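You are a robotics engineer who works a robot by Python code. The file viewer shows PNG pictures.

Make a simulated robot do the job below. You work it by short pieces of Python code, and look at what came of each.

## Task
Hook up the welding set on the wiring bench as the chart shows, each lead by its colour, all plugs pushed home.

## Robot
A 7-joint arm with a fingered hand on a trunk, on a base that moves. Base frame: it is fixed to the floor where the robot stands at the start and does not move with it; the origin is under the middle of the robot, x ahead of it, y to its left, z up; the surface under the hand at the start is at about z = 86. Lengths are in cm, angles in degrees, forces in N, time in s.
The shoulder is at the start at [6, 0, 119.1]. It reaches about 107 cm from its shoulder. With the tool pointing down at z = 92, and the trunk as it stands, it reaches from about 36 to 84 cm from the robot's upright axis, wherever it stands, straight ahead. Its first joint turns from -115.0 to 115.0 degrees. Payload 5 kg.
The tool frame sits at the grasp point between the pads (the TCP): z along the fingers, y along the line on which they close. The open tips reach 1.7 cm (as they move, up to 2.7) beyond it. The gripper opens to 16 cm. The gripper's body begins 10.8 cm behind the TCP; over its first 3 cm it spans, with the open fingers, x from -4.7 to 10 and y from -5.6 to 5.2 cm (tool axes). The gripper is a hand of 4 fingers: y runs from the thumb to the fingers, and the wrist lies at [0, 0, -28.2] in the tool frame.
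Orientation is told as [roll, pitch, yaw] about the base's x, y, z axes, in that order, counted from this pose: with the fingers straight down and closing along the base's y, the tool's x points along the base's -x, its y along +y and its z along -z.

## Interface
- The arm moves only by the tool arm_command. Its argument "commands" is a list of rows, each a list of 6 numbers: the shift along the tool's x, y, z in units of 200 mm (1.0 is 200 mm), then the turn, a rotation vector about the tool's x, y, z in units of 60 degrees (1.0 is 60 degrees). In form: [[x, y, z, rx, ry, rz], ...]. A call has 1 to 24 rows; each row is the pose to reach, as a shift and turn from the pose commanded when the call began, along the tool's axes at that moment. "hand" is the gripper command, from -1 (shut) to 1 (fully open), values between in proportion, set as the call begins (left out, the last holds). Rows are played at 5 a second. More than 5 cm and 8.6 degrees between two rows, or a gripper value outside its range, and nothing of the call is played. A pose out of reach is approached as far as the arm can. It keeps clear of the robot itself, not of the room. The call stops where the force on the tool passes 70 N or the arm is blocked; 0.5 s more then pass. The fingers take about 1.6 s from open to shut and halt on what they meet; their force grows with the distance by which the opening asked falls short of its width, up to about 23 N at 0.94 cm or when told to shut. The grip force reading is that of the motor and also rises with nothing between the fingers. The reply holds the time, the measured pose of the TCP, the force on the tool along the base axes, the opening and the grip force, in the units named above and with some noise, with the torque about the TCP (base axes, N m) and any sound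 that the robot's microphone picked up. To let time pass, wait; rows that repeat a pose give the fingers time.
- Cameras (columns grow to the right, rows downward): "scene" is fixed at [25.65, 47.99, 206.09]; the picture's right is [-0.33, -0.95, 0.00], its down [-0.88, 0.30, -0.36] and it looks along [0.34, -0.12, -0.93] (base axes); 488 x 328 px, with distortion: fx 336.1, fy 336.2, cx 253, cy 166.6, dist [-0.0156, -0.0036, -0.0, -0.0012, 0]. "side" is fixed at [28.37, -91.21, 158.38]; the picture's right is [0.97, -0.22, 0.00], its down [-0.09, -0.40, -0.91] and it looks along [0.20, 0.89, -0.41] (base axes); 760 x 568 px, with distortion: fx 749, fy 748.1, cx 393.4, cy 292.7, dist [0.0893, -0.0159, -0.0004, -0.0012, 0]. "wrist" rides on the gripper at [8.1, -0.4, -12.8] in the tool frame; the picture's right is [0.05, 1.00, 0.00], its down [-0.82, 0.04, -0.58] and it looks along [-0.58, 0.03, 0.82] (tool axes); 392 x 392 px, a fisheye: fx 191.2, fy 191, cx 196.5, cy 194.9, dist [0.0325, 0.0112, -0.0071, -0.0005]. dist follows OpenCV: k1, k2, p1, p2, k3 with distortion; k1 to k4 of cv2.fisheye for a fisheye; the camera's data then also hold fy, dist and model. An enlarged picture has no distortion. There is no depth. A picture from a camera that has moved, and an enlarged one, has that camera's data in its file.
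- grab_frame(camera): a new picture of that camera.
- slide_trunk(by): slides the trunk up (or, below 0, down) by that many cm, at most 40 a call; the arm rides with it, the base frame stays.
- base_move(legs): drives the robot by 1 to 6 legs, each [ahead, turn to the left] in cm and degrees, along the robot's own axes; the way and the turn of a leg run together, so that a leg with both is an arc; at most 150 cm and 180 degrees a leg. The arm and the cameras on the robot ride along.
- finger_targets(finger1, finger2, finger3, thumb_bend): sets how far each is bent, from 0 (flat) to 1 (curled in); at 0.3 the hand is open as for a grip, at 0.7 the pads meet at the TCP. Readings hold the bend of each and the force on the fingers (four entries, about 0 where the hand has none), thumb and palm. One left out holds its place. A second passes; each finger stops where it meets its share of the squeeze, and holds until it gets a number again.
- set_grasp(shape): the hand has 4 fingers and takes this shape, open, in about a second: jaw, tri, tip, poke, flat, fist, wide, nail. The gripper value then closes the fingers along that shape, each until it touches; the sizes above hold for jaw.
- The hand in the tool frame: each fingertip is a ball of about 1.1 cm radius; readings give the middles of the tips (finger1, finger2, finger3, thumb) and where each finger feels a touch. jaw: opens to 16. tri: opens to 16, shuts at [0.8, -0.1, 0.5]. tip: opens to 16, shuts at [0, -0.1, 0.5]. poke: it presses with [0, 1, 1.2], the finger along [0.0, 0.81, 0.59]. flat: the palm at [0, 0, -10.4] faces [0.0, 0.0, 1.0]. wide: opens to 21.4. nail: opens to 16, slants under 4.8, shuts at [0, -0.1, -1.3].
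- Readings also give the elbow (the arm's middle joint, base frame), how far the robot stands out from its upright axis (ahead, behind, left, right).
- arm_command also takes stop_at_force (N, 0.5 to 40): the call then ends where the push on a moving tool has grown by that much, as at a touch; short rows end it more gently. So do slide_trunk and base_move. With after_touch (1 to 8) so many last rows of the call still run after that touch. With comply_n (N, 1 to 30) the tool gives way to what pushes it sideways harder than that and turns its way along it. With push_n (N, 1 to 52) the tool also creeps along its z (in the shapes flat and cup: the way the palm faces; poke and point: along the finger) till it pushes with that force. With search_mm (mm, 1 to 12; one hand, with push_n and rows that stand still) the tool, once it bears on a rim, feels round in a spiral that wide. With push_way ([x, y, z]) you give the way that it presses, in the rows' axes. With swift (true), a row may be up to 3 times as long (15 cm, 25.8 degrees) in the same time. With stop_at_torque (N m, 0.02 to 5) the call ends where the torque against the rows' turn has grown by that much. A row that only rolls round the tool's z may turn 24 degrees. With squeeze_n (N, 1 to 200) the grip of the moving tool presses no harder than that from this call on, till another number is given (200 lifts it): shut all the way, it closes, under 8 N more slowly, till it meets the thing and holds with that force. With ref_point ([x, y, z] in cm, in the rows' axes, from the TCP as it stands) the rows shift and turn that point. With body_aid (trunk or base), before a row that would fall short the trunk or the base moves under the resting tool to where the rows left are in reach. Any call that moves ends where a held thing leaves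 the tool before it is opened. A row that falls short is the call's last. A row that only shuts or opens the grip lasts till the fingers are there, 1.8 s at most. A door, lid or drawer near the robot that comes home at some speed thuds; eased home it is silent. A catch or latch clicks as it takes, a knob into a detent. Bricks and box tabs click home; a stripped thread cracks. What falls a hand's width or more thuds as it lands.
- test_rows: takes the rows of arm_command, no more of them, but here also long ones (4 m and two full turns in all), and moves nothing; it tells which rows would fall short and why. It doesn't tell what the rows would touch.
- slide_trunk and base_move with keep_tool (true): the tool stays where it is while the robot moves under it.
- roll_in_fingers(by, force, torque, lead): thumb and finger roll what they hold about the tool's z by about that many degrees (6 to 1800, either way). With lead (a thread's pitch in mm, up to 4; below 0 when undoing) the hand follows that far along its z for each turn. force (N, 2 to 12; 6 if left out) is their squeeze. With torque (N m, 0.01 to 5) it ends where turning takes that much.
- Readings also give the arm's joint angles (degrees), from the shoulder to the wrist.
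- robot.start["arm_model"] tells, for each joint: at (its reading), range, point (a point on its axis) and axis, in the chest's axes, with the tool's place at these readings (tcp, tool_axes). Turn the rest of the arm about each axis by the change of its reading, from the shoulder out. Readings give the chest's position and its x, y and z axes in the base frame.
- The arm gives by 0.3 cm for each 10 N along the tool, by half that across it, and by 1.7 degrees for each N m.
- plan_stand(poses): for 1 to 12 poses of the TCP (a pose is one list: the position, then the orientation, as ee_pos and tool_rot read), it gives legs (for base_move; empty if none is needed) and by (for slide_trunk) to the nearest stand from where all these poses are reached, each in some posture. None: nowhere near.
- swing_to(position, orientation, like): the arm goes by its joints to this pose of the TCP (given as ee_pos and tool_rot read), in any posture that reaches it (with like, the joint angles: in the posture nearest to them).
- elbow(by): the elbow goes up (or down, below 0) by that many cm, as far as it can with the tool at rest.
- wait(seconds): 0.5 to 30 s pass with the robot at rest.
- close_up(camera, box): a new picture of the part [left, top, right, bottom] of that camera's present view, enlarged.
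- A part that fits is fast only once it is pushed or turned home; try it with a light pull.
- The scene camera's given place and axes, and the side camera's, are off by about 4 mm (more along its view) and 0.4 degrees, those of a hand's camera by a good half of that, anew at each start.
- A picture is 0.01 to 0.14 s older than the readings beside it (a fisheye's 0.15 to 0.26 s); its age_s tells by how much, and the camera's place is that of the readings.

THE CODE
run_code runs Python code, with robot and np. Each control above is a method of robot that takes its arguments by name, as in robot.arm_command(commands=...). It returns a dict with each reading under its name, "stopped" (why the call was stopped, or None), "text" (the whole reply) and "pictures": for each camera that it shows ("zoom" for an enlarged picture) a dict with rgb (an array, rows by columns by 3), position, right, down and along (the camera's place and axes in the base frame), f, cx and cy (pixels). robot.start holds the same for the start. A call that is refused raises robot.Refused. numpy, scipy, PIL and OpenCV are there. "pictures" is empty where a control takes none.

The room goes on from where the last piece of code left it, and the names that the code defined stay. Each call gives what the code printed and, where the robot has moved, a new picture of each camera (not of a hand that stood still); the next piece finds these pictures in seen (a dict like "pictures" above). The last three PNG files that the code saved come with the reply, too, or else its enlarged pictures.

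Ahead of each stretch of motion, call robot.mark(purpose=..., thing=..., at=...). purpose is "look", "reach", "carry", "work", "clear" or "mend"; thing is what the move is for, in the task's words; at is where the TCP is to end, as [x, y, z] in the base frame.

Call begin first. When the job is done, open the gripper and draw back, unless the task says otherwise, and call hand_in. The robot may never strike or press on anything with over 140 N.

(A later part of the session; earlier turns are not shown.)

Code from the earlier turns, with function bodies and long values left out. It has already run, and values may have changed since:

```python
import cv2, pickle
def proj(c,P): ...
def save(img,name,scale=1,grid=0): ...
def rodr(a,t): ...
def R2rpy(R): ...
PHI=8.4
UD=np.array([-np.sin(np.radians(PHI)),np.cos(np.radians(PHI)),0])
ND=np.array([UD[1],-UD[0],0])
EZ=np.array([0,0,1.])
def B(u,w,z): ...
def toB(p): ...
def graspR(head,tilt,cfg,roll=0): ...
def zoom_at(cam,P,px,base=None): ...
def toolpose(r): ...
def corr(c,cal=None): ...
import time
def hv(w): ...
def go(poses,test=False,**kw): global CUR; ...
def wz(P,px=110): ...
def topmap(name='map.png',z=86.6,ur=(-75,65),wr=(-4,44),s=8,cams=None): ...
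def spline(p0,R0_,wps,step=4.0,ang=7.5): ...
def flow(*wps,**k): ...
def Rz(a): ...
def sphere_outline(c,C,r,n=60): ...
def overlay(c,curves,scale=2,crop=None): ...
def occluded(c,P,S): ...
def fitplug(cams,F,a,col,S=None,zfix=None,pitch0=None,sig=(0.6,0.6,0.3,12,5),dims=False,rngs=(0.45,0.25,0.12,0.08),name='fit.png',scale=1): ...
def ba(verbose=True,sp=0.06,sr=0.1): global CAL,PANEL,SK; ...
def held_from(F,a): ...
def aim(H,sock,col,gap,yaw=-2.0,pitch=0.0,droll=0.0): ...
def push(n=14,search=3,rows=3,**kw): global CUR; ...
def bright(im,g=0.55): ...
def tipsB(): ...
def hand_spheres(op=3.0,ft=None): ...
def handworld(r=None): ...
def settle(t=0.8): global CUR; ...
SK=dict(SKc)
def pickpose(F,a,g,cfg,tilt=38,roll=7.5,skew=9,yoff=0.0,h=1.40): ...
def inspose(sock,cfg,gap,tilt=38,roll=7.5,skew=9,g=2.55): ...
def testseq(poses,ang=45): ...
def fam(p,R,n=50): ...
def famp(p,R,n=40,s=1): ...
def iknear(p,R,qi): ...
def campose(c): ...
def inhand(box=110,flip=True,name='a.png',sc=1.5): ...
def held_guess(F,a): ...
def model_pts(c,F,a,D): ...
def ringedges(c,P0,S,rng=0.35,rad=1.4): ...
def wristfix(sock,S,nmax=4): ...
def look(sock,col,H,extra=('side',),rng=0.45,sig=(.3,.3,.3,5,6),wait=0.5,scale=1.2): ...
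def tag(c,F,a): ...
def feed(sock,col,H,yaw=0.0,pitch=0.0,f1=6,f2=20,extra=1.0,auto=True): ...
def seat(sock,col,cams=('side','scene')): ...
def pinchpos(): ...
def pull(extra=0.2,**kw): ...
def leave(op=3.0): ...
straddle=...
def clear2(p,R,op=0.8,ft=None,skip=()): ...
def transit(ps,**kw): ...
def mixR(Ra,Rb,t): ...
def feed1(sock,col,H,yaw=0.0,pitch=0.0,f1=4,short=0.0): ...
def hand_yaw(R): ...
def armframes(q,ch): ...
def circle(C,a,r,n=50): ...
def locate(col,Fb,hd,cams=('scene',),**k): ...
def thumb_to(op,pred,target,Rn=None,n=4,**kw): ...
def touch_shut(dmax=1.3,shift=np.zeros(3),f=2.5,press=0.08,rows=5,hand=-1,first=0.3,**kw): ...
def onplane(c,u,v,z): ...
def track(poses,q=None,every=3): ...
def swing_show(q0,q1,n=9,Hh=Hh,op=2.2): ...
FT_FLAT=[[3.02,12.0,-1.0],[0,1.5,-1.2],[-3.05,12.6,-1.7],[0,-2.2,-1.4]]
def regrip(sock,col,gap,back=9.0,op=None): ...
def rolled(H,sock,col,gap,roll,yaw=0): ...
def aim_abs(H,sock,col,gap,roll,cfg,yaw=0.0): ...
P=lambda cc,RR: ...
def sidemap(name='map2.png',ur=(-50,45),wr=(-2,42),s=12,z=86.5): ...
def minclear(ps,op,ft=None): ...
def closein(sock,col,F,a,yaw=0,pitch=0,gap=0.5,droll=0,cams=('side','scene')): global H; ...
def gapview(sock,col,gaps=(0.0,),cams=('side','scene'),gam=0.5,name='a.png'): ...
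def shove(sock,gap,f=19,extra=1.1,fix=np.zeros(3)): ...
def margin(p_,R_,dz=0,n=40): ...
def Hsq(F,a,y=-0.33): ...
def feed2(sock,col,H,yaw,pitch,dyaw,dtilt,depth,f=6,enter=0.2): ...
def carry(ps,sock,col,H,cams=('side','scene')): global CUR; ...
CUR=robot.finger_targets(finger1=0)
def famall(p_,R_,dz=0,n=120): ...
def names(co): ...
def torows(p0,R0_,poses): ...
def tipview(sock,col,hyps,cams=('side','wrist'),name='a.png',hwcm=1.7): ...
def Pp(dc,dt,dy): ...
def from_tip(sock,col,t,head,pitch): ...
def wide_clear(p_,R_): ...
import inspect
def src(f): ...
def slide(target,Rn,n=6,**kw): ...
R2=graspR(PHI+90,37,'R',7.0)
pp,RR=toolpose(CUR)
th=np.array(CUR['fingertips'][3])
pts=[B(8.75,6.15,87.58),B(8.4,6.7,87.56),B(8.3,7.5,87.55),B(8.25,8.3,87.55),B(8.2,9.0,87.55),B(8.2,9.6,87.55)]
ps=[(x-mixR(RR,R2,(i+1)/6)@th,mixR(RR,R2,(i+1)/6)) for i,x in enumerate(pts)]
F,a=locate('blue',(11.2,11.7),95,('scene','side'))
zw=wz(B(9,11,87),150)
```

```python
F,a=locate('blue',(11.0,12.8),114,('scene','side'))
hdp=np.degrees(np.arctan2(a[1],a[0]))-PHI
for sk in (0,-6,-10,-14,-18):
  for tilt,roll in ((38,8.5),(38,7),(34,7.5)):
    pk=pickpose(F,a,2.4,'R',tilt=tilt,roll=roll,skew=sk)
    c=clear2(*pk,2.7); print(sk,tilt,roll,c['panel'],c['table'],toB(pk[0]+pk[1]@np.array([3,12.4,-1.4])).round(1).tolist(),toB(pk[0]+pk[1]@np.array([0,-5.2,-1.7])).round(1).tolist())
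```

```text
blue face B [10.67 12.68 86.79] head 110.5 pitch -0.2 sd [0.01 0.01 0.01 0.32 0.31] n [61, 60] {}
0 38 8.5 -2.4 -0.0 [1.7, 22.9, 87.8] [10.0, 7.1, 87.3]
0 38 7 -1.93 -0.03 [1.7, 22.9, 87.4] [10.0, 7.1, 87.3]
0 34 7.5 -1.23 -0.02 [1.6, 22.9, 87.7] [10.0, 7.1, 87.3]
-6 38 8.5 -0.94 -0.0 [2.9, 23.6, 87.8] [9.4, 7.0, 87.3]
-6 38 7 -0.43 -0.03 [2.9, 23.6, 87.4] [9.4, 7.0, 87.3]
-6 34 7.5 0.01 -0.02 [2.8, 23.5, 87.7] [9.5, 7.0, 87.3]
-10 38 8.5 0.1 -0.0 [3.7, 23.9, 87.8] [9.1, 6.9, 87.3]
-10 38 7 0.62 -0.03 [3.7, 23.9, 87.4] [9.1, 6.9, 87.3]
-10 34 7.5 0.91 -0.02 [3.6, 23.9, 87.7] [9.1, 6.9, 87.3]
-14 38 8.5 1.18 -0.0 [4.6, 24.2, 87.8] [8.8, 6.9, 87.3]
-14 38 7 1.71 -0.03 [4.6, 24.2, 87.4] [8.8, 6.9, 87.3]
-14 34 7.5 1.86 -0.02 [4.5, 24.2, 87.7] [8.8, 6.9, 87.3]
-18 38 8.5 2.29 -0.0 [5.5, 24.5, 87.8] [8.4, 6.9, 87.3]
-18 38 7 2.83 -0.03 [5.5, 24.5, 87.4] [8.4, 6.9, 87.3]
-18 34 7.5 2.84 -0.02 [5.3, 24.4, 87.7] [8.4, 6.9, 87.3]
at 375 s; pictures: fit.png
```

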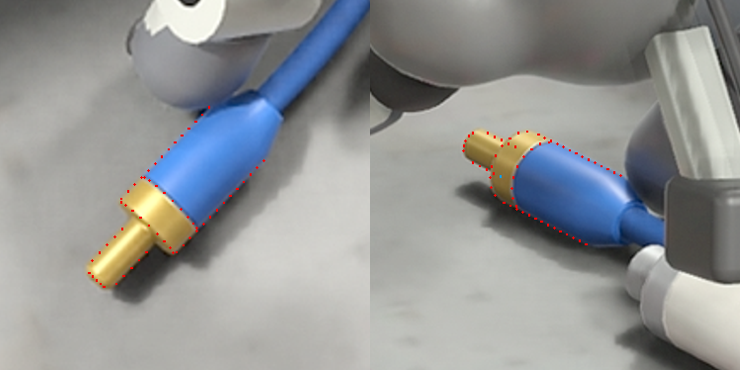

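```python
pk,Rk=pickpose(F,a,2.4,'R',tilt=36,roll=8,skew=-11); print(clear2(pk,Rk,2.7),toB(pk))
pp,RR=toolpose(CUR); hov=pk+EZ*1.5; ps=[]
for t,dz in zip((0.25,0.5,0.72,0.9,1.0,1.0),(0.9,1.3,1.3,1.0,0.5,0.0)):
    ps.append((pp+(hov-pp)*t+EZ*dz,mixR(RR,Rk,t)))
print([toB(x[0]).round(1).tolist() for x in ps])
robot.mark(purpose='reach',thing='blue plug',at=pk.tolist())
transit(ps,hand=hv(2.7)); print(CUR['fingertips'],tipsB().round(2))
settle(0.3)
F,a=locate('blue',toB(F)[:2],110,('scene','side'))
straddle(F,a,'blue')
pp,RR=toolpose(CUR); zs=corr(zoom_at('side',pp-RR[:,2]*24,150)); save(bright(zs['rgb'],0.7),'b.png')
```

```text
{'table': -0.01, 'panel': 0.74, 'plug': (8.1, 'F_GAS'), 'cord': (6.9, 'F_GAS')} [ 9.13 12.34 86.65]
[[8.2, 15.4, 89.5], [8.5, 14.3, 89.7], [8.8, 13.5, 89.6], [9.0, 12.7, 89.2], [9.1, 12.3, 88.6], [9.1, 12.3, 88.1]]
t 376.4 stop None | B [ 9.11 12.26 88.1 ] rot [10.2, -35.8, 101.6] F [0.2, 0.4, -0.7] M [0.03, 0.04, 0.02] w 3.99 g 0.1 q [  -1   58  -21   74 -102  -95  -11]
    ["joints allow a turn about the tool's z of: [180.0, -160.0]"]
[[2.98, 12.44, -1.42], [-0.01, 2.48, -1.27], [-3.02, 12.38, -1.42], [0.01, -3.1, -1.54]] [[ 3.93 23.99 89.28]
 [ 8.01 14.42 89.48]
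 [ 8.79 24.2  92.78]
 [ 8.72  8.91 88.88]]
blue face B [10.69 12.64 86.81] head 110.8 pitch -0.2 sd [0.01 0.01 0.02 0.38 0.45] n [61, 39] {}
at 376 s; pictures: scene, wrist, side, fit.png, a.png, b.png
```

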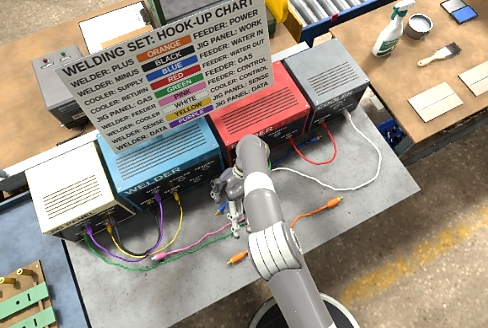

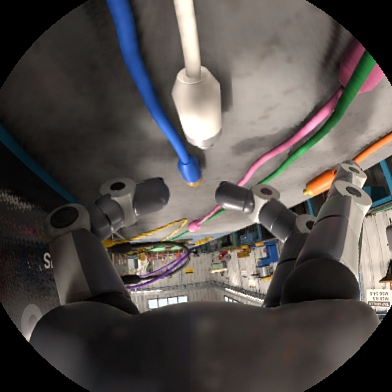

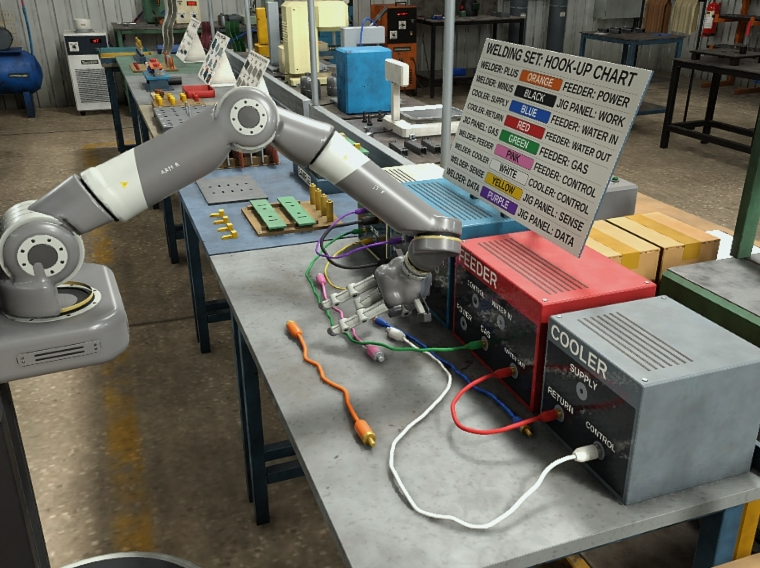

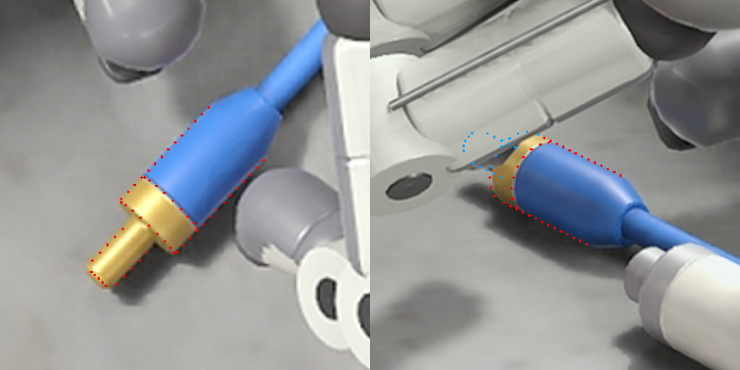

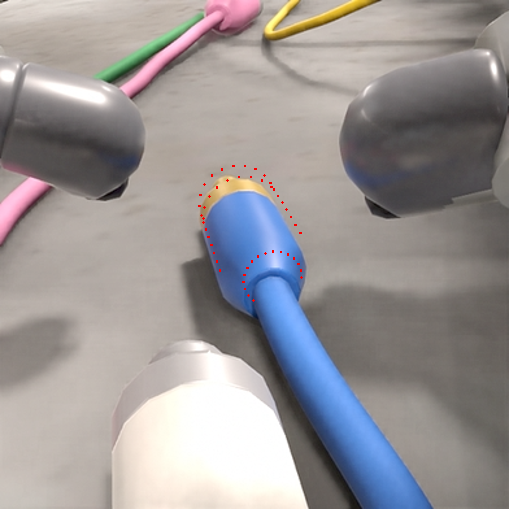

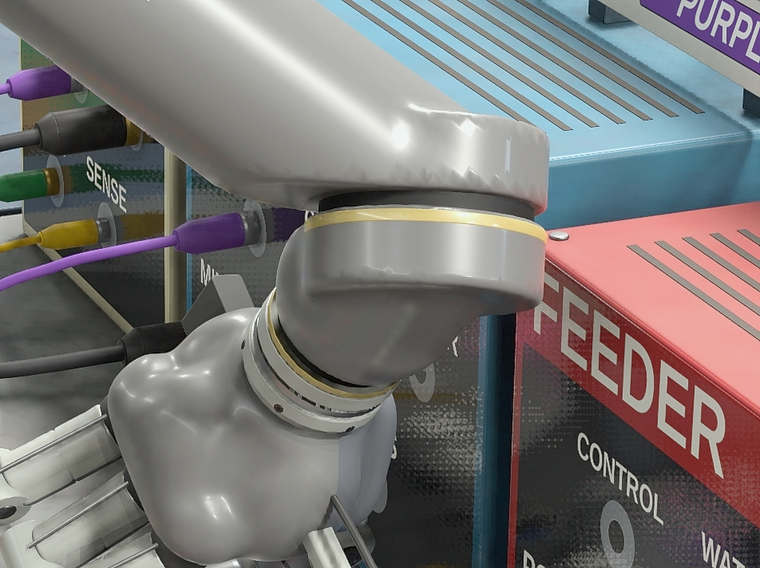

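```python
pk2,_=pickpose(F,a,2.4,'R',tilt=36,roll=8,skew=-11); pp,RR=toolpose(CUR); sh=pk2-pp; sh[2]=0; print(sh)
touch_shut(dmax=2.3,shift=sh,first=0.8)
settle(0.3)
F,a=locate('blue',toB(F)[:2],104,('scene','side'))
print(held_from(F,a),held_guess(F,a))
inhand()
```

```text
[0.12 0.11 0.  ]
t 378.5 stop stopped in row 8: the force on the tool changed by as much as was asked; the commanded pose now lies on the row's line, as far along as the tool got | B [ 9.23 12.14 86.72] rot [10.2, -35.7, 101.7] F [-1.1, -0.5, -0.3] M [-0.02, 0.03, -0.03] w 2.67 g 0.1 q [  -1   60  -21   73 -102  -94  -12]
    ["joints allow a turn about the tool's z of: [180.0, -160.0]", "stopped in row 8: the force on the tool changed by as much as was asked; the commanded pose now lies on the row's line, as far along as the tool got"]
[87.9  88.01 91.5  87.44] [0.1, 0.0, 0.0, 0.0, 0.3, 0.0]
t 380.6 stop None | B [ 9.15 12.18 86.79] rot [10.7, -35.5, 101.2] F [-1.1, -0.7, 4.0] M [-0.21, 0.33, 0.02] w 0.56 g 22.9 q [  -1   60  -21   73 -102  -95  -11]
    ['mean force: [-0.18, -0.25, 2.87]', 'touch: [[3.53, 10.8, 0.38], [-0.16, 0.43, -0.19], -, [0.19, -1.01, -0.27]]', "joints allow a turn about the tool's z of: [180.0, -160.0]"]
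[[2.95, 10.9, -0.32], [0.01, 1.12, -1.11], [-3.1, 10.09, 0.27], [0.04, -1.88, -1.32]] [3.2, 18.3, 0.1, 0.0, 18.5, 0.1] [0.15, 0.74, 0.21, 0.58]
[[ 8.34 13.03 87.84]
 [ 8.67 10.06 87.54]]
blue face B [10.84 12.29 86.81] head 102.5 pitch 0.0 sd [0.01 0.01 0.03 0.55 0.49] n [48, 5] {}
(array([-1.5 , -0.17,  0.87]), array([-0.8 ,  0.05,  0.59])) (array([-1.5 , -0.18,  0.87]), array([-0.8 ,  0.05,  0.59]))
at 381 s; pictures: scene, wrist, side, fit.png, a.png
```

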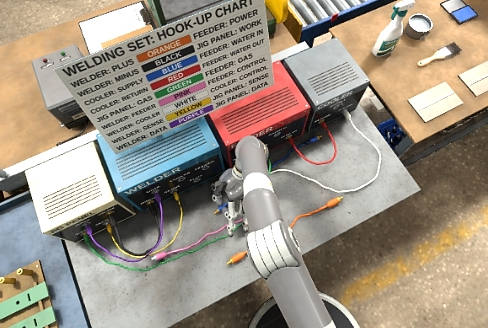

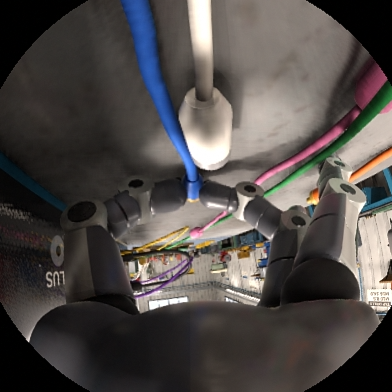

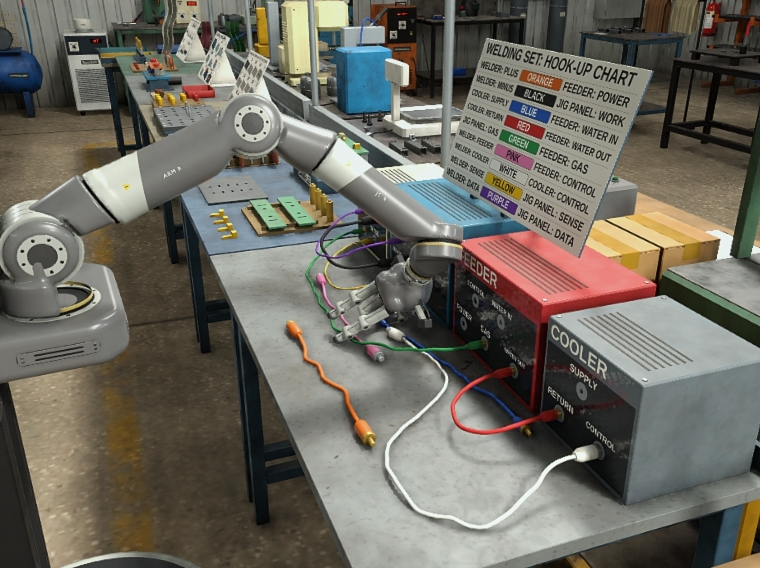

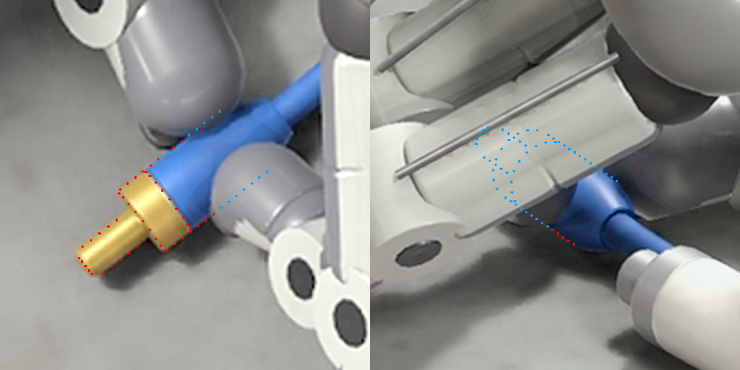

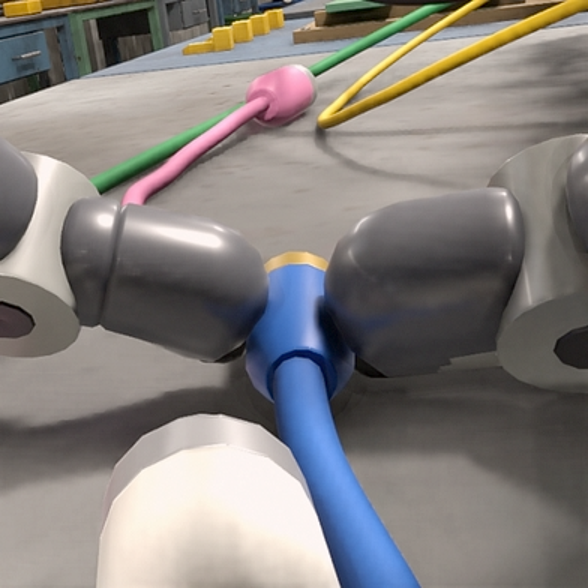

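```python
H=Hsq(F,a,y=-0.28); print(H)
pp,RR=toolpose(CUR)
G=lambda hd,t=36,r=8: graspR(PHI+hd,t,'R',r)
wps=[(pp+EZ*2.0+UD*0.8-ND*0.3,G(98)),(B(16,12.5,97),G(92,42)),(B(20,12,110),G(85,52)),(B(17,13,124),G(75,60)),(B(8,15,137),G(62,62))]
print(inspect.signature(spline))
ps=flow(*wps,step=3.2) if 'step' in inspect.signature(spline).parameters else flow(*wps)
print(len(ps)); track(ps,every=2); print(go(ps[-24:],test=True)); print([clear2(*q,0.6)['panel'] for q in ps])
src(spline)
```

```text
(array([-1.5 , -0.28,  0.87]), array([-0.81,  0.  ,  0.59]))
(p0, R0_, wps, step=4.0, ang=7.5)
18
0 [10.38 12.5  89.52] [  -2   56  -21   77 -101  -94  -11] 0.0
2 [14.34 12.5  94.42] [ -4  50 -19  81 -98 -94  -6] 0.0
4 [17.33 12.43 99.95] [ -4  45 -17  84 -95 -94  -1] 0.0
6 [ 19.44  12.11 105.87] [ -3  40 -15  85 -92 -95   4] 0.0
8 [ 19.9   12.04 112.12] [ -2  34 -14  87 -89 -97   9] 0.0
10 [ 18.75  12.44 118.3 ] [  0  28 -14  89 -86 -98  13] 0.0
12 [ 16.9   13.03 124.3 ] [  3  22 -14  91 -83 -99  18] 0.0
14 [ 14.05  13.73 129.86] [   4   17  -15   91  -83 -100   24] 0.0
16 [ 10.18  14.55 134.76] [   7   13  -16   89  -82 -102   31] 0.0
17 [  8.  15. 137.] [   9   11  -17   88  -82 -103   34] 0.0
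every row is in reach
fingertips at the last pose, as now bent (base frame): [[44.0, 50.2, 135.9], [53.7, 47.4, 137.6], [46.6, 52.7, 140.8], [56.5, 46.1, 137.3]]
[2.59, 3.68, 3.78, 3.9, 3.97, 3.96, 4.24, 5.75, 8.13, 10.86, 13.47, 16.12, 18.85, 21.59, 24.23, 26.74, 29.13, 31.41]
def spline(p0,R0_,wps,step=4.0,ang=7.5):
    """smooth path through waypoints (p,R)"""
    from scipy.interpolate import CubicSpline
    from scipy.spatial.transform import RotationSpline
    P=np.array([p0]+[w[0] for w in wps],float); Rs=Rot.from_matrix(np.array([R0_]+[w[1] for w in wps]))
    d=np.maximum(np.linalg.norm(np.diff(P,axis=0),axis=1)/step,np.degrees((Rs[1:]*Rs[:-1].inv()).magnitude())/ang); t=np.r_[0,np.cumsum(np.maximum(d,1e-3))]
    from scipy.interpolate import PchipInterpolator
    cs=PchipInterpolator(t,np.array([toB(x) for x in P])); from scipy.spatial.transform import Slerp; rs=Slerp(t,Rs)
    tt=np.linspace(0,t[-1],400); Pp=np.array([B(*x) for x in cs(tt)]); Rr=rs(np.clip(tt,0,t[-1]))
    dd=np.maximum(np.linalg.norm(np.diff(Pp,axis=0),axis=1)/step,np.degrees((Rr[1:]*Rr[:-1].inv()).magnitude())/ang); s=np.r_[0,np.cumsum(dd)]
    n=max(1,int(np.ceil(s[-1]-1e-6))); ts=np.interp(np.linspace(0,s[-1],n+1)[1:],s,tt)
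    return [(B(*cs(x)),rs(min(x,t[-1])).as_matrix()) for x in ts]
at 381 s; pictures: scene, wrist, side
```

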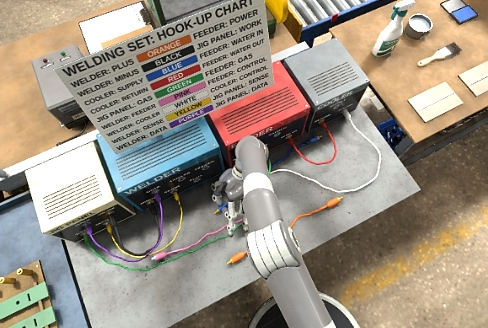

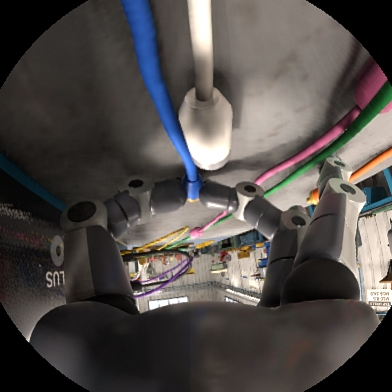

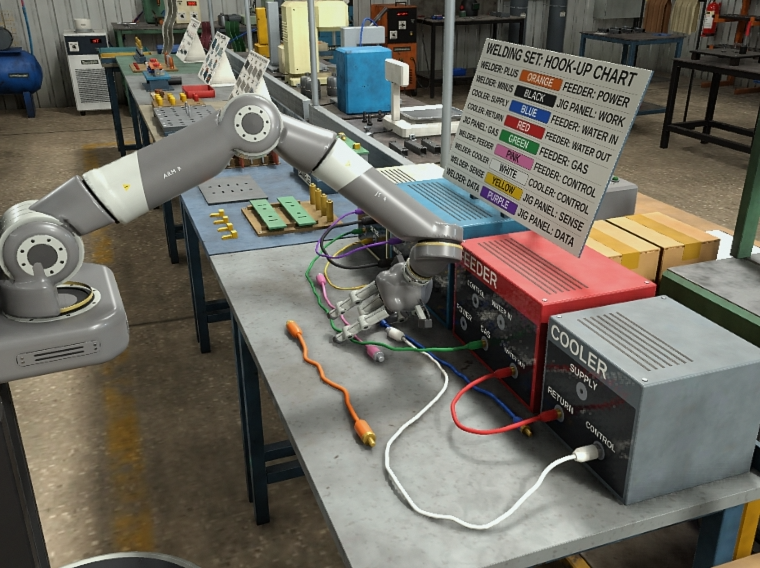

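```python
robot.mark(purpose='carry',thing='blue plug to F_WIN (lift the lead out from under the others)',at=ps[-1][0].tolist())
go(ps); print(CUR['fingertips'],CUR['finger forces'])
settle(0.8)
c=robot.grab_frame(camera='side')['pictures']['side']; save(c['rgb'][60:480,150:650],'b.png',2)
```

```text
t 384.8 stop None | B [  7.88  15.34 136.86] rot [16.9, -61.4, 55.3] F [0.8, 0.2, -0.2] M [-0.02, -0.01, 0.05] w 0.53 g 22.6 q [  10   11  -16   89  -82 -103   33]
    ['touch: [-, [0.04, 0.5, -0.17], -, [-0.05, -0.97, -0.33]]', "joints allow a turn about the tool's z of: [140.0, -200.0]"]
[[3.05, 9.37, 0.59], [0.01, 1.12, -1.11], [-3.0, 9.52, 0.5], [-0.01, -1.9, -1.34]] [0.1, 15.3, 0.0, 0.0, 15.4, 0.0]
at 386 s; pictures: scene, wrist, side, b.png
```

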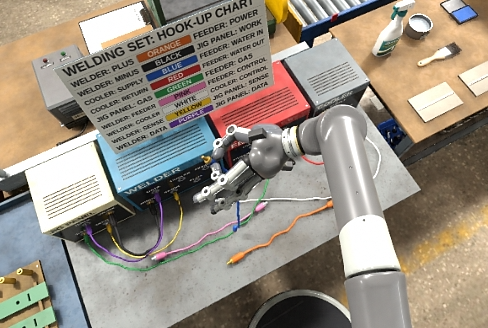

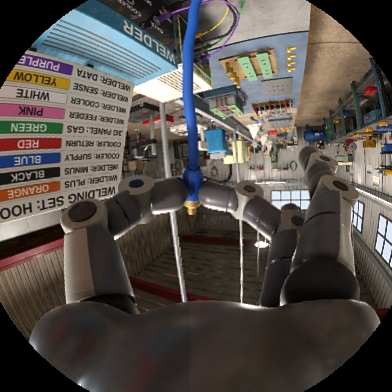

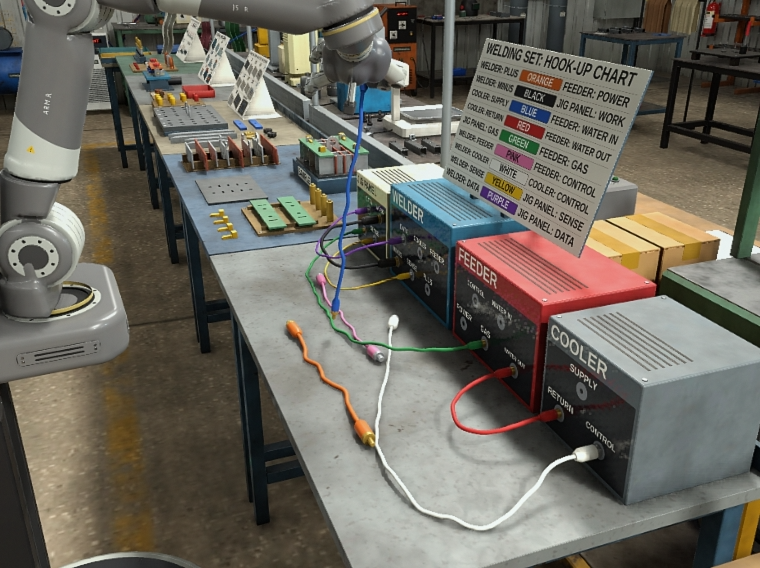

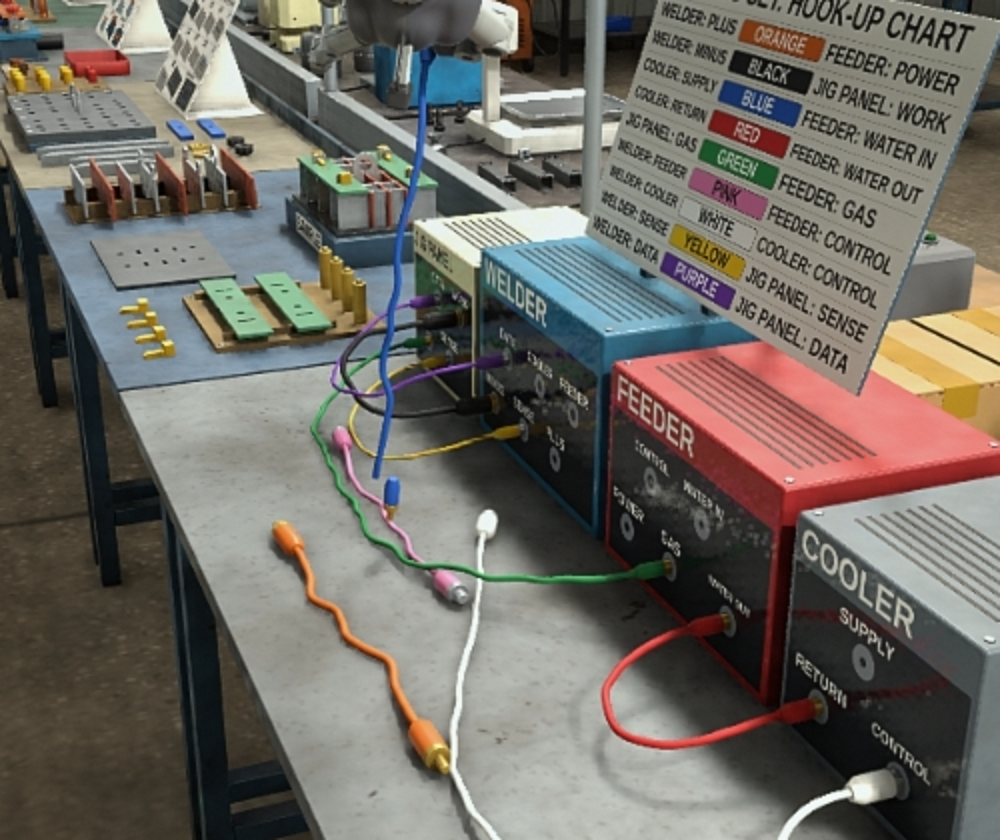

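```python
settle(1.0)
c=robot.grab_frame(camera='side')['pictures']['side']; save(c['rgb'][60:480,150:650],'b.png',2)
sidemap('map2.png',ur=(-58,35)); inhand(box=90)
```

```text
at 393 s; pictures: b.png, map2.png, a.png
```

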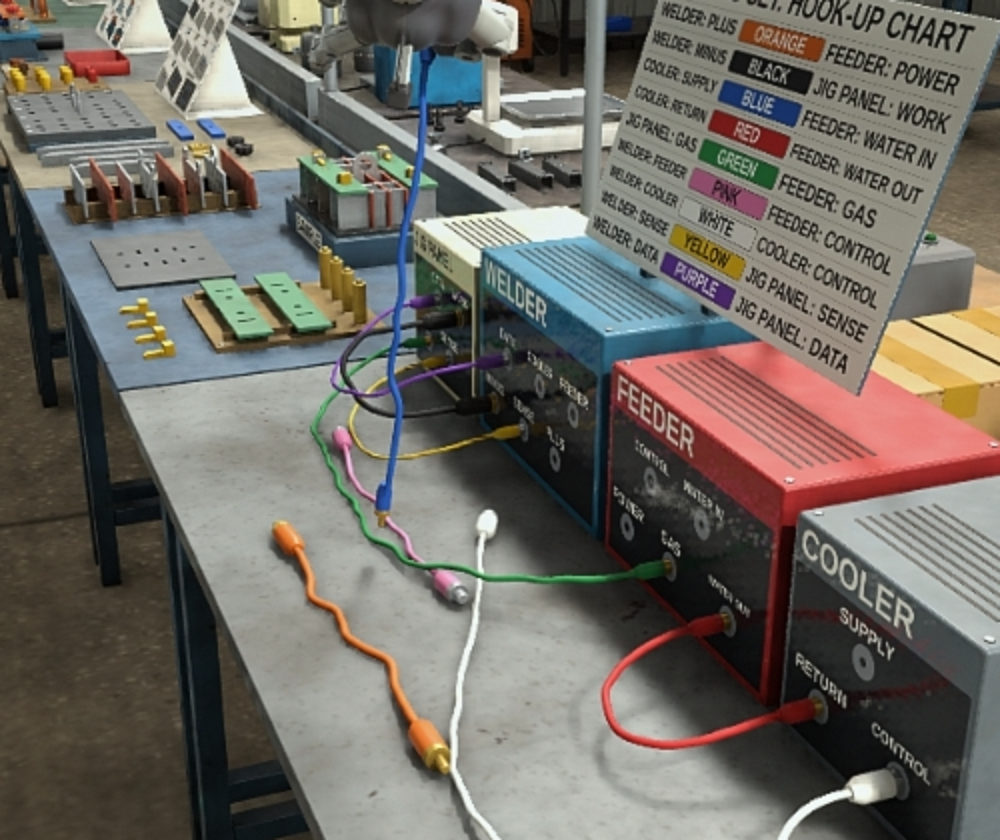

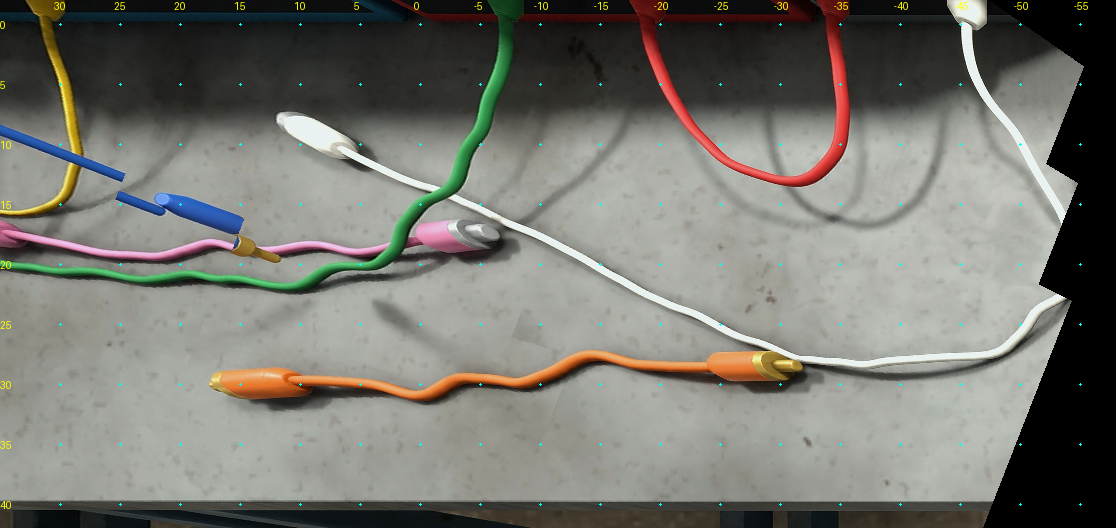

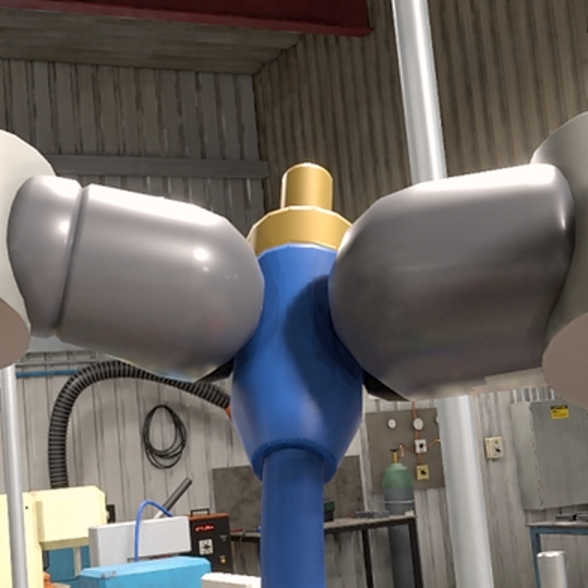

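```python
def heldfit(col,pitch0,g=2.4,H0=None,cams=('scene',),**k):
    settle(0.05); pp,RR=toolpose(CUR); H0=H if H0 is None else H0
    pv=H0[0]-H0[1]*g; at=rodr(np.array([0,1.,0]),-np.radians(pitch0))@H0[1]
    F0=pp+RR@(pv+at*g); a0=RR@at
    cs=[corr(wz(F0-a0*1.2,90))]+[corr(zoom_at(c,F0-a0*0.8,{'side':200,'scene':80}[c])) for c in cams]
    for c in cs: c['rgb']=bright(c['rgb'],0.75); tag(c,F0,a0)
    S=handworld(); S[:,3]-=0.2
    F_,a_,d=fitplug(cs,F0,a0,col,S,sig=(.3,.3,.3,8,12),rngs=(0.45,0.3,0.2,0.12,0.08),**k); Hn=held_from(F_,a_)
    print('held',Hn,'level tilt',round(np.degrees(np.arctan2(Hn[1][2],-Hn[1][0])),1)); return Hn
print(rodr(np.array([0,1.,0]),-np.radians(25))@H[1])
Hn=heldfit('blue',25)
```

```text
[-0.98  0.    0.2 ]
blue face B [  8.62  14.59 138.47] head 50.0 pitch 50.8 sd [0.01 0.01 0.01 0.49 0.53] n [32, 55] {}
held (array([-1.99, -0.24,  0.03]), array([-0.98, -0.03,  0.19])) level tilt 10.7
at 396 s; pictures: fit.png
```

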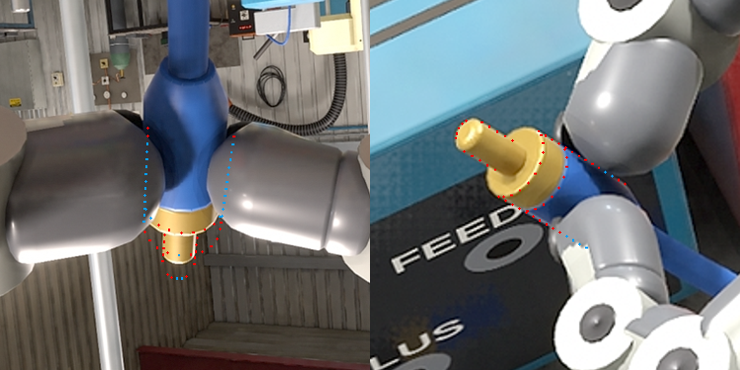

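```python
def poseH(H_,sock,col,gap,roll,yaw,pitch,cfg='R'):
    p_,R_=aim_abs(H_,sock,col,gap,roll,cfg,yaw); tip=SK[sock]-ND*gap; Q=rodr(-UD,np.radians(pitch)); 
    return tip+Q@(p_-tip),Q@R_
print(rodr(-UD,np.radians(10))@ND, FT_FLAT)
Hb=(np.array([-1.95,-0.28,-0.2]),np.array([-np.cos(np.radians(10)),0,np.sin(np.radians(10))]))
for roll in (10,25,40,48,56):
  for yaw in (2,5):
    print(roll,yaw,[(pitch,[clear2(*poseH(Hb,'F_WIN','blue',gap,roll,yaw,pitch),0.8,FT_FLAT)['panel'] for gap in (0,-1.0)]) for pitch in (0,6,12)],clear2(*poseH(Hb,'F_WIN','blue',-1,roll,yaw,6),0.8,FT_FLAT)['plug'])
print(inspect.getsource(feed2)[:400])
```

```text
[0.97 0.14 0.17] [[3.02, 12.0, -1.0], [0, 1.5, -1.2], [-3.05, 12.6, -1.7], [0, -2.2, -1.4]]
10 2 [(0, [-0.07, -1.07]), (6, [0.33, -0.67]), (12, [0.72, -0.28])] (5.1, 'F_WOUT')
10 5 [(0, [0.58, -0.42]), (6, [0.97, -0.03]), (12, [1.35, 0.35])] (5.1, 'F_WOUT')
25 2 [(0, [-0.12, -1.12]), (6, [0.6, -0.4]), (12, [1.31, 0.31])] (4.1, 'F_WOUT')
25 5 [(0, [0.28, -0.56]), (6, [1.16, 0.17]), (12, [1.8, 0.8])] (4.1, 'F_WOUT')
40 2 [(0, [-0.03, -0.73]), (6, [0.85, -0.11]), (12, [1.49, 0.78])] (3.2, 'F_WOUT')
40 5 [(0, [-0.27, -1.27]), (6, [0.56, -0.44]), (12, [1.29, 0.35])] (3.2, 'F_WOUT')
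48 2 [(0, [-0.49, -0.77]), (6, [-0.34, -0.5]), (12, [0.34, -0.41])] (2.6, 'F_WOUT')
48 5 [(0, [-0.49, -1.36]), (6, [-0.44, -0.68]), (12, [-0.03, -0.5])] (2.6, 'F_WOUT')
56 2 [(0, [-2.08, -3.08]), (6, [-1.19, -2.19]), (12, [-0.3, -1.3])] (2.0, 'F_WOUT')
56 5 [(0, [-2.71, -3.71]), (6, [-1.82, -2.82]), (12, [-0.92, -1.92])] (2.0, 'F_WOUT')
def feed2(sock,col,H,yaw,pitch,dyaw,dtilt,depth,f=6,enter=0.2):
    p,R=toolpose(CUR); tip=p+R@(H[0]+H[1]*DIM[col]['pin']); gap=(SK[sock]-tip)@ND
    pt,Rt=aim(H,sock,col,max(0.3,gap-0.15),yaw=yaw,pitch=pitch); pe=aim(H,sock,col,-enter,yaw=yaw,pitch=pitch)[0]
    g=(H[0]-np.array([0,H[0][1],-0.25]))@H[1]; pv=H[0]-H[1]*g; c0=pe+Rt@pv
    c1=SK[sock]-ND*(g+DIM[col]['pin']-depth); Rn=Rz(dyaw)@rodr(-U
at 396 s; pictures: none, as the robot has not moved
```

```python
def tri(cs,uvs):
    from scipy.optimize import least_squares
    r=least_squares(lambda P:np.concatenate([proj(c,P)-np.array(uv) for c,uv in zip(cs,uvs)]),B(0,20,95)); return r.x,r.fun
cs=[corr(robot.grab_frame(camera=c)['pictures'][c]) if False else robot.grab_frame(camera=c)['pictures'][c] for c in ('side','scene')]
save(np.hstack([cv2.resize(cs[0]['rgb'][280:360,300:380],None,fx=6,fy=6,interpolation=cv2.INTER_CUBIC),cv2.resize(cs[1]['rgb'][190:270,200:280],None,fx=6,fy=6,interpolation=cv2.INTER_CUBIC)]),'a.png')
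topmap('map.png',ur=(-62,30),s=11)
```

```text
at 400 s; pictures: a.png, map.png
```

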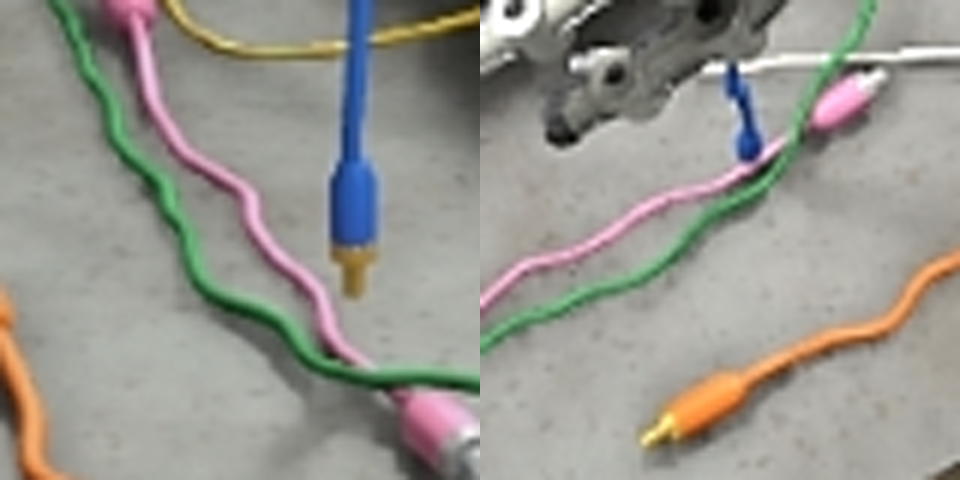

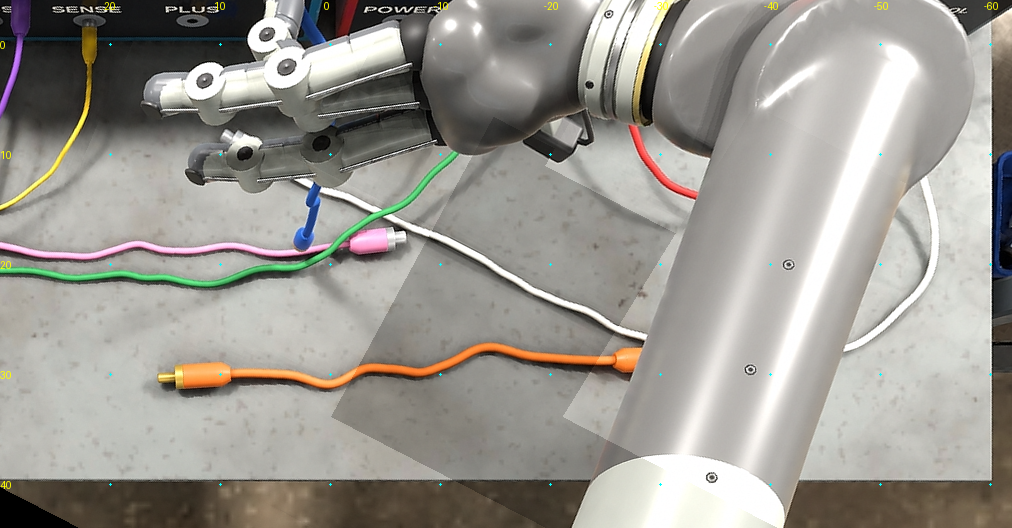

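```python
P,e=tri(cs,[(358.8,329.3),(244.7,216.7)]); print(toB(P),e, toB(CUR['ee_pos']))
pp,RR=toolpose(CUR)
def smooth(p0_,Ra,p1_,Rb,n,ramp=6):
    v=np.minimum(np.minimum(np.arange(n)+0.5,n-np.arange(n)-0.5)/ramp,1); s=np.cumsum(v)/v.sum()
    return [(p0_+(p1_-p0_)*t,mixR(Ra,Rb,t)) for t in s]
A_=(B(-43.5,17.5,137.5),G(35,60))
psA=smooth(pp,RR,*A_,19); q=track(psA,every=3); print(go(psA,test=True))
pin,Rin=poseH(Hb,'F_WIN','blue',2.2,28,3,9); print(toB(pin),R2rpy(Rin))
wpsB=[(B(-41.5,17.5,130.5),G(35,58)),(B(-35,17.5,122),G(33,52)),(B(-26,16.5,112),G(25,42,14)),(B(-20.5,12,103),mixR(G(15,32,18),Rin,0.4)),(pin,Rin)]
psB=spline(*A_,wpsB,step=3.2); track(psB,q,every=2); print([clear2(*x,0.8)['panel'] for x in psB])
```

```text
[ 2.67 19.37 89.18] [-0.65  0.18 -0.31 -1.13] [  8.01  15.45 136.76]
0 [  7.68  15.47 136.76] [  10   11  -16   90  -82 -103   32] 0.0
3 [  2.73  15.66 136.84] [  14   12  -18   88  -80 -107   33] 0.0
6 [ -7.84  16.08 136.99] [  23   16  -20   82  -75 -116   37] 0.0
9 [-19.73  16.56 137.16] [  35   24  -21   70  -67 -125   44] 0.0
12 [-31.61  17.03 137.33] [  48   36  -17   50  -60 -132   55] 0.01
15 [-40.53  17.38 137.46] [  60   57   -8   12  -54 -140   78] 0.24
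18 [-43.5  17.5 137.5] [  60   55  -17   17  -49 -137   73] 1.55
would fall short: row 16, 17, 18, 19 (row 16: the arm is stretched; short by 1.1 cm and 0.0 degrees; the last pose is in reach with the trunk moved by 5.0 cm; with body_aid the robot looks for a place from which the rows are in reach)
fingertips at the last pose, as now bent (base frame): [[52.9, 3.0, 136.3], [58.9, -3.2, 138.5], [55.6, 4.6, 141.4], [60.8, -5.4, 138.2]]
[-19.69   5.06  97.15] [ 28.66 -17.81   6.52]
0 [-42.88  17.5  134.48] [  60   58  -14   14  -51 -138   73] 0.3
2 [-40.6   17.5  128.78] [  50   46  -26   45  -58 -130   50] 0.0
4 [-36.74  17.5  123.99] [  39   41  -36   64  -63 -123   36] 0.0
6 [-32.66  17.42 119.38] [  28   38  -43   76  -69 -115   28] 0.0
8 [-28.43  16.96 114.93] [  19   37  -48   86  -74 -107   25] 0.0
10 [-24.64  16.03 110.17] [  11   38  -51   91  -78 -100   27] 0.0
12 [-21.47  13.69 105.46] [  6  42 -51  90 -80 -95  34] 0.0
14 [-20.07   9.99 100.8 ] [  7  50 -47  82 -81 -95  45] 0.0
16 [-19.69   5.06  97.15] [ 12  59 -42  66 -80 -98  58] 0.0
[31.08, 28.61, 26.38, 24.48, 22.8, 21.22, 19.72, 18.34, 17.05, 15.88, 14.78, 13.62, 12.43, 10.98, 8.99, 6.25, 3.29]
at 400 s; pictures: scene, wrist, side
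```

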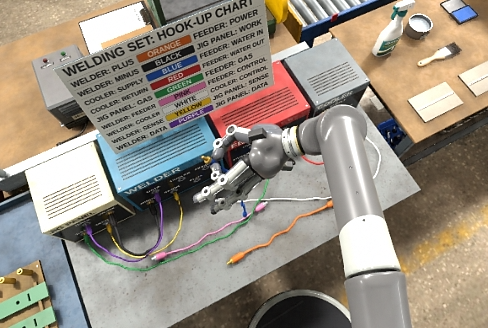

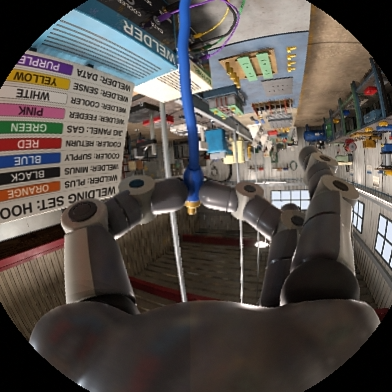

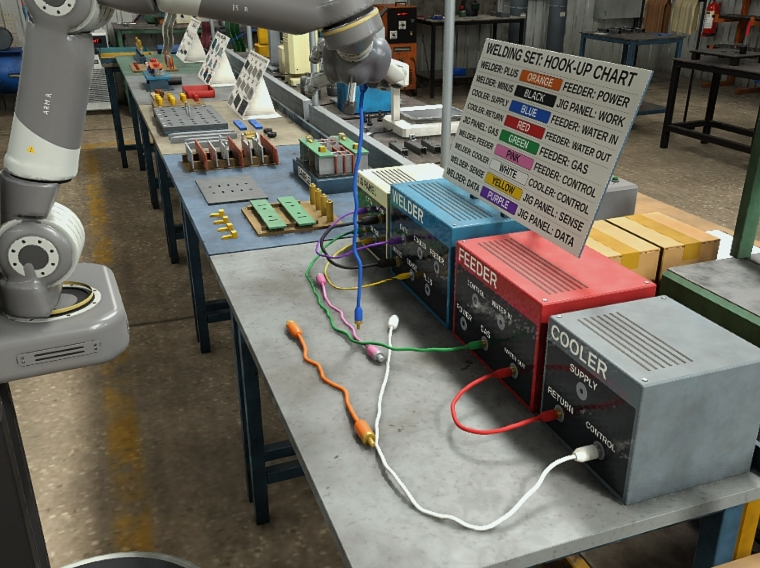

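```python
def bluetip(c,box):
    im=c['rgb'][box[1]:box[3],box[0]:box[2]].astype(int); m=(im[...,2]>im[...,0]+50)&(im[...,2]>im[...,1]+30); ys,xs=np.nonzero(m)
    k=ys>=ys.max()-1; return box[0]+xs[k].mean(),box[1]+ys.max()
L=[]
for i in range(8):
    cs=[robot.grab_frame(camera=c)['pictures'][c] for c in ('side','scene')]
    L.append([*bluetip(cs[0],(310,280,385,345)),*bluetip(cs[1],(222,202,260,240))])
L=np.array(L); print(L.round(1)); m=(L.max(0)+L.min(0))/2
P,e=tri([corr(tag(dict(c,cam=n),B(0,20,90),ND)) if False else c for c,n in zip(cs,('side','scene'))],[m[:2],m[2:]]); print('collar edge',toB(P),e)
for hd in (20,10,0):
    A_=(B(-45.5,17.5,137),G(hd,60)); psA=smooth(pp,RR,*A_,20); print(hd,go(psA,test=True)[:120]); track(psA,every=30)
```

```text
[[358.5 320.  244.  215. ]
 [358.3 320.  244.3 215. ]
 [358.3 320.  244.3 215. ]
 [358.5 320.  244.3 215. ]
 [358.7 320.  244.3 215. ]
 [358.3 320.  244.3 215. ]
 [358.5 320.  244.3 215. ]
 [358.5 320.  244.3 215. ]]
collar edge [ 2.76 19.31 91.24] [-0.45  0.13 -0.21 -0.77]
20 every row is in reach
fingertips at the last pose, as now bent (base frame): [[55.1, 2.8, 135.8], [59.3, -4.8, 138.0], [
0 [  7.69  15.47 136.76] [  10   11  -16   90  -82 -103   32] 0.0
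19 [-45.5  17.5 137. ] [  54   43  -24   40  -63 -118   56] 0.01
10 every row is in reach
fingertips at the last pose, as now bent (base frame): [[56.6, 3.6, 135.8], [59.4, -4.5, 138.0], [
0 [  7.69  15.47 136.76] [  10   11  -16   90  -82 -103   32] 0.0
19 [-45.5  17.5 137. ] [  46   34  -32   57  -70 -104   48] 0.0
0 every row is in reach
fingertips at the last pose, as now bent (base frame): [[58.2, 4.2, 135.8], [59.5, -4.3, 138.0], [
0 [  7.69  15.47 136.76] [  10   10  -16   90  -82 -103   32] 0.0
19 [-45.5  17.5 137. ] [ 38  28 -37  68 -78 -90  43] 0.0
at 400 s; pictures: scene, wrist, side
```

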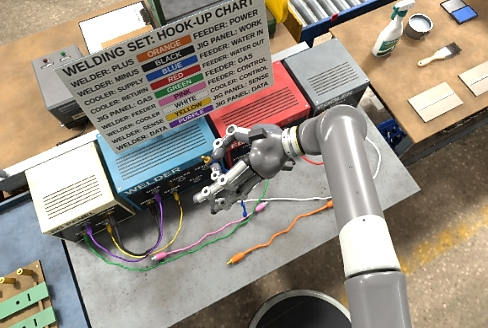

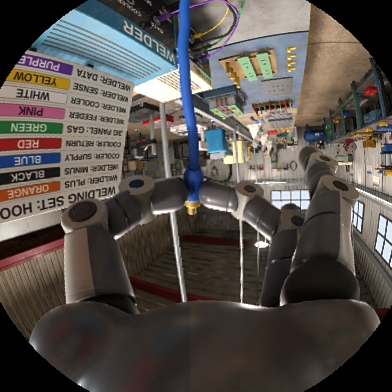

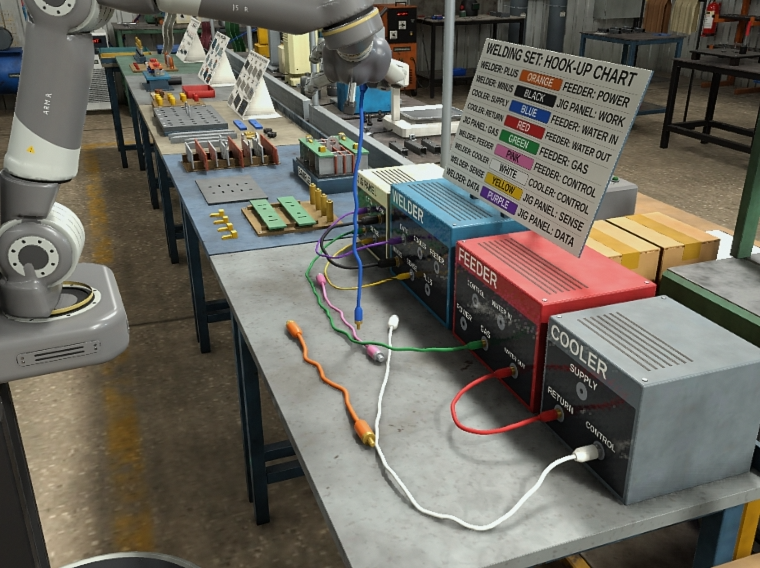

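```python
A_=(B(-46.0,17.0,137),G(12,60)); psA=smooth(pp,RR,*A_,20)
dz=[1.0,2.0,2.8,3.3,3.5,3.5,3.5,3.5,3.5,3.5,3.4,3.2,2.9,2.5,2.0,1.5,1.0,0.6,0.2,0]
psA=[(x[0]+EZ*d,x[1]) for x,d in zip(psA,dz)]
robot.mark(purpose='carry',thing='blue plug to F_WIN',at=pin.tolist())
transit(psA); print(CUR['fingertips'],CUR['finger forces'])
L=[]
for i in range(3):
    cs=[robot.grab_frame(camera=c)['pictures'][c] for c in ('side','scene')]
    L.append(bluetip(cs[0],(380,380,560,520))); time.sleep(0.25)
print(L, proj(cs[0],B(-47.5,21.5,91.4)))
```

```text
t 404.1 stop None | B [-46.11  16.92 137.24] rot [15.9, -59.0, 6.8] F [-0.3, 0.8, 0.2] M [-0.02, -0.03, -0.06] w 0.39 g 23.0 q [  48   38  -31   50  -67 -108   52]
    ['touch: [-, [-0.05, 0.52, -0.07], -, [0.06, -1.09, -0.12]]', "joints allow a turn about the tool's z of: [120.0, -230.0]"]
[[3.05, 9.37, 0.59], [0.01, 1.12, -1.11], [-3.0, 9.52, 0.5], [0.01, -1.8, -1.35]] [0.1, 18.5, 0.0, 0.1, 18.7, 0.0]
[(np.float64(442.0), np.int64(468)), (np.float64(443.0), np.int64(466)), (np.float64(443.0), np.int64(466))] [457.26 467.27]
at 405 s; pictures: scene, wrist, side
```

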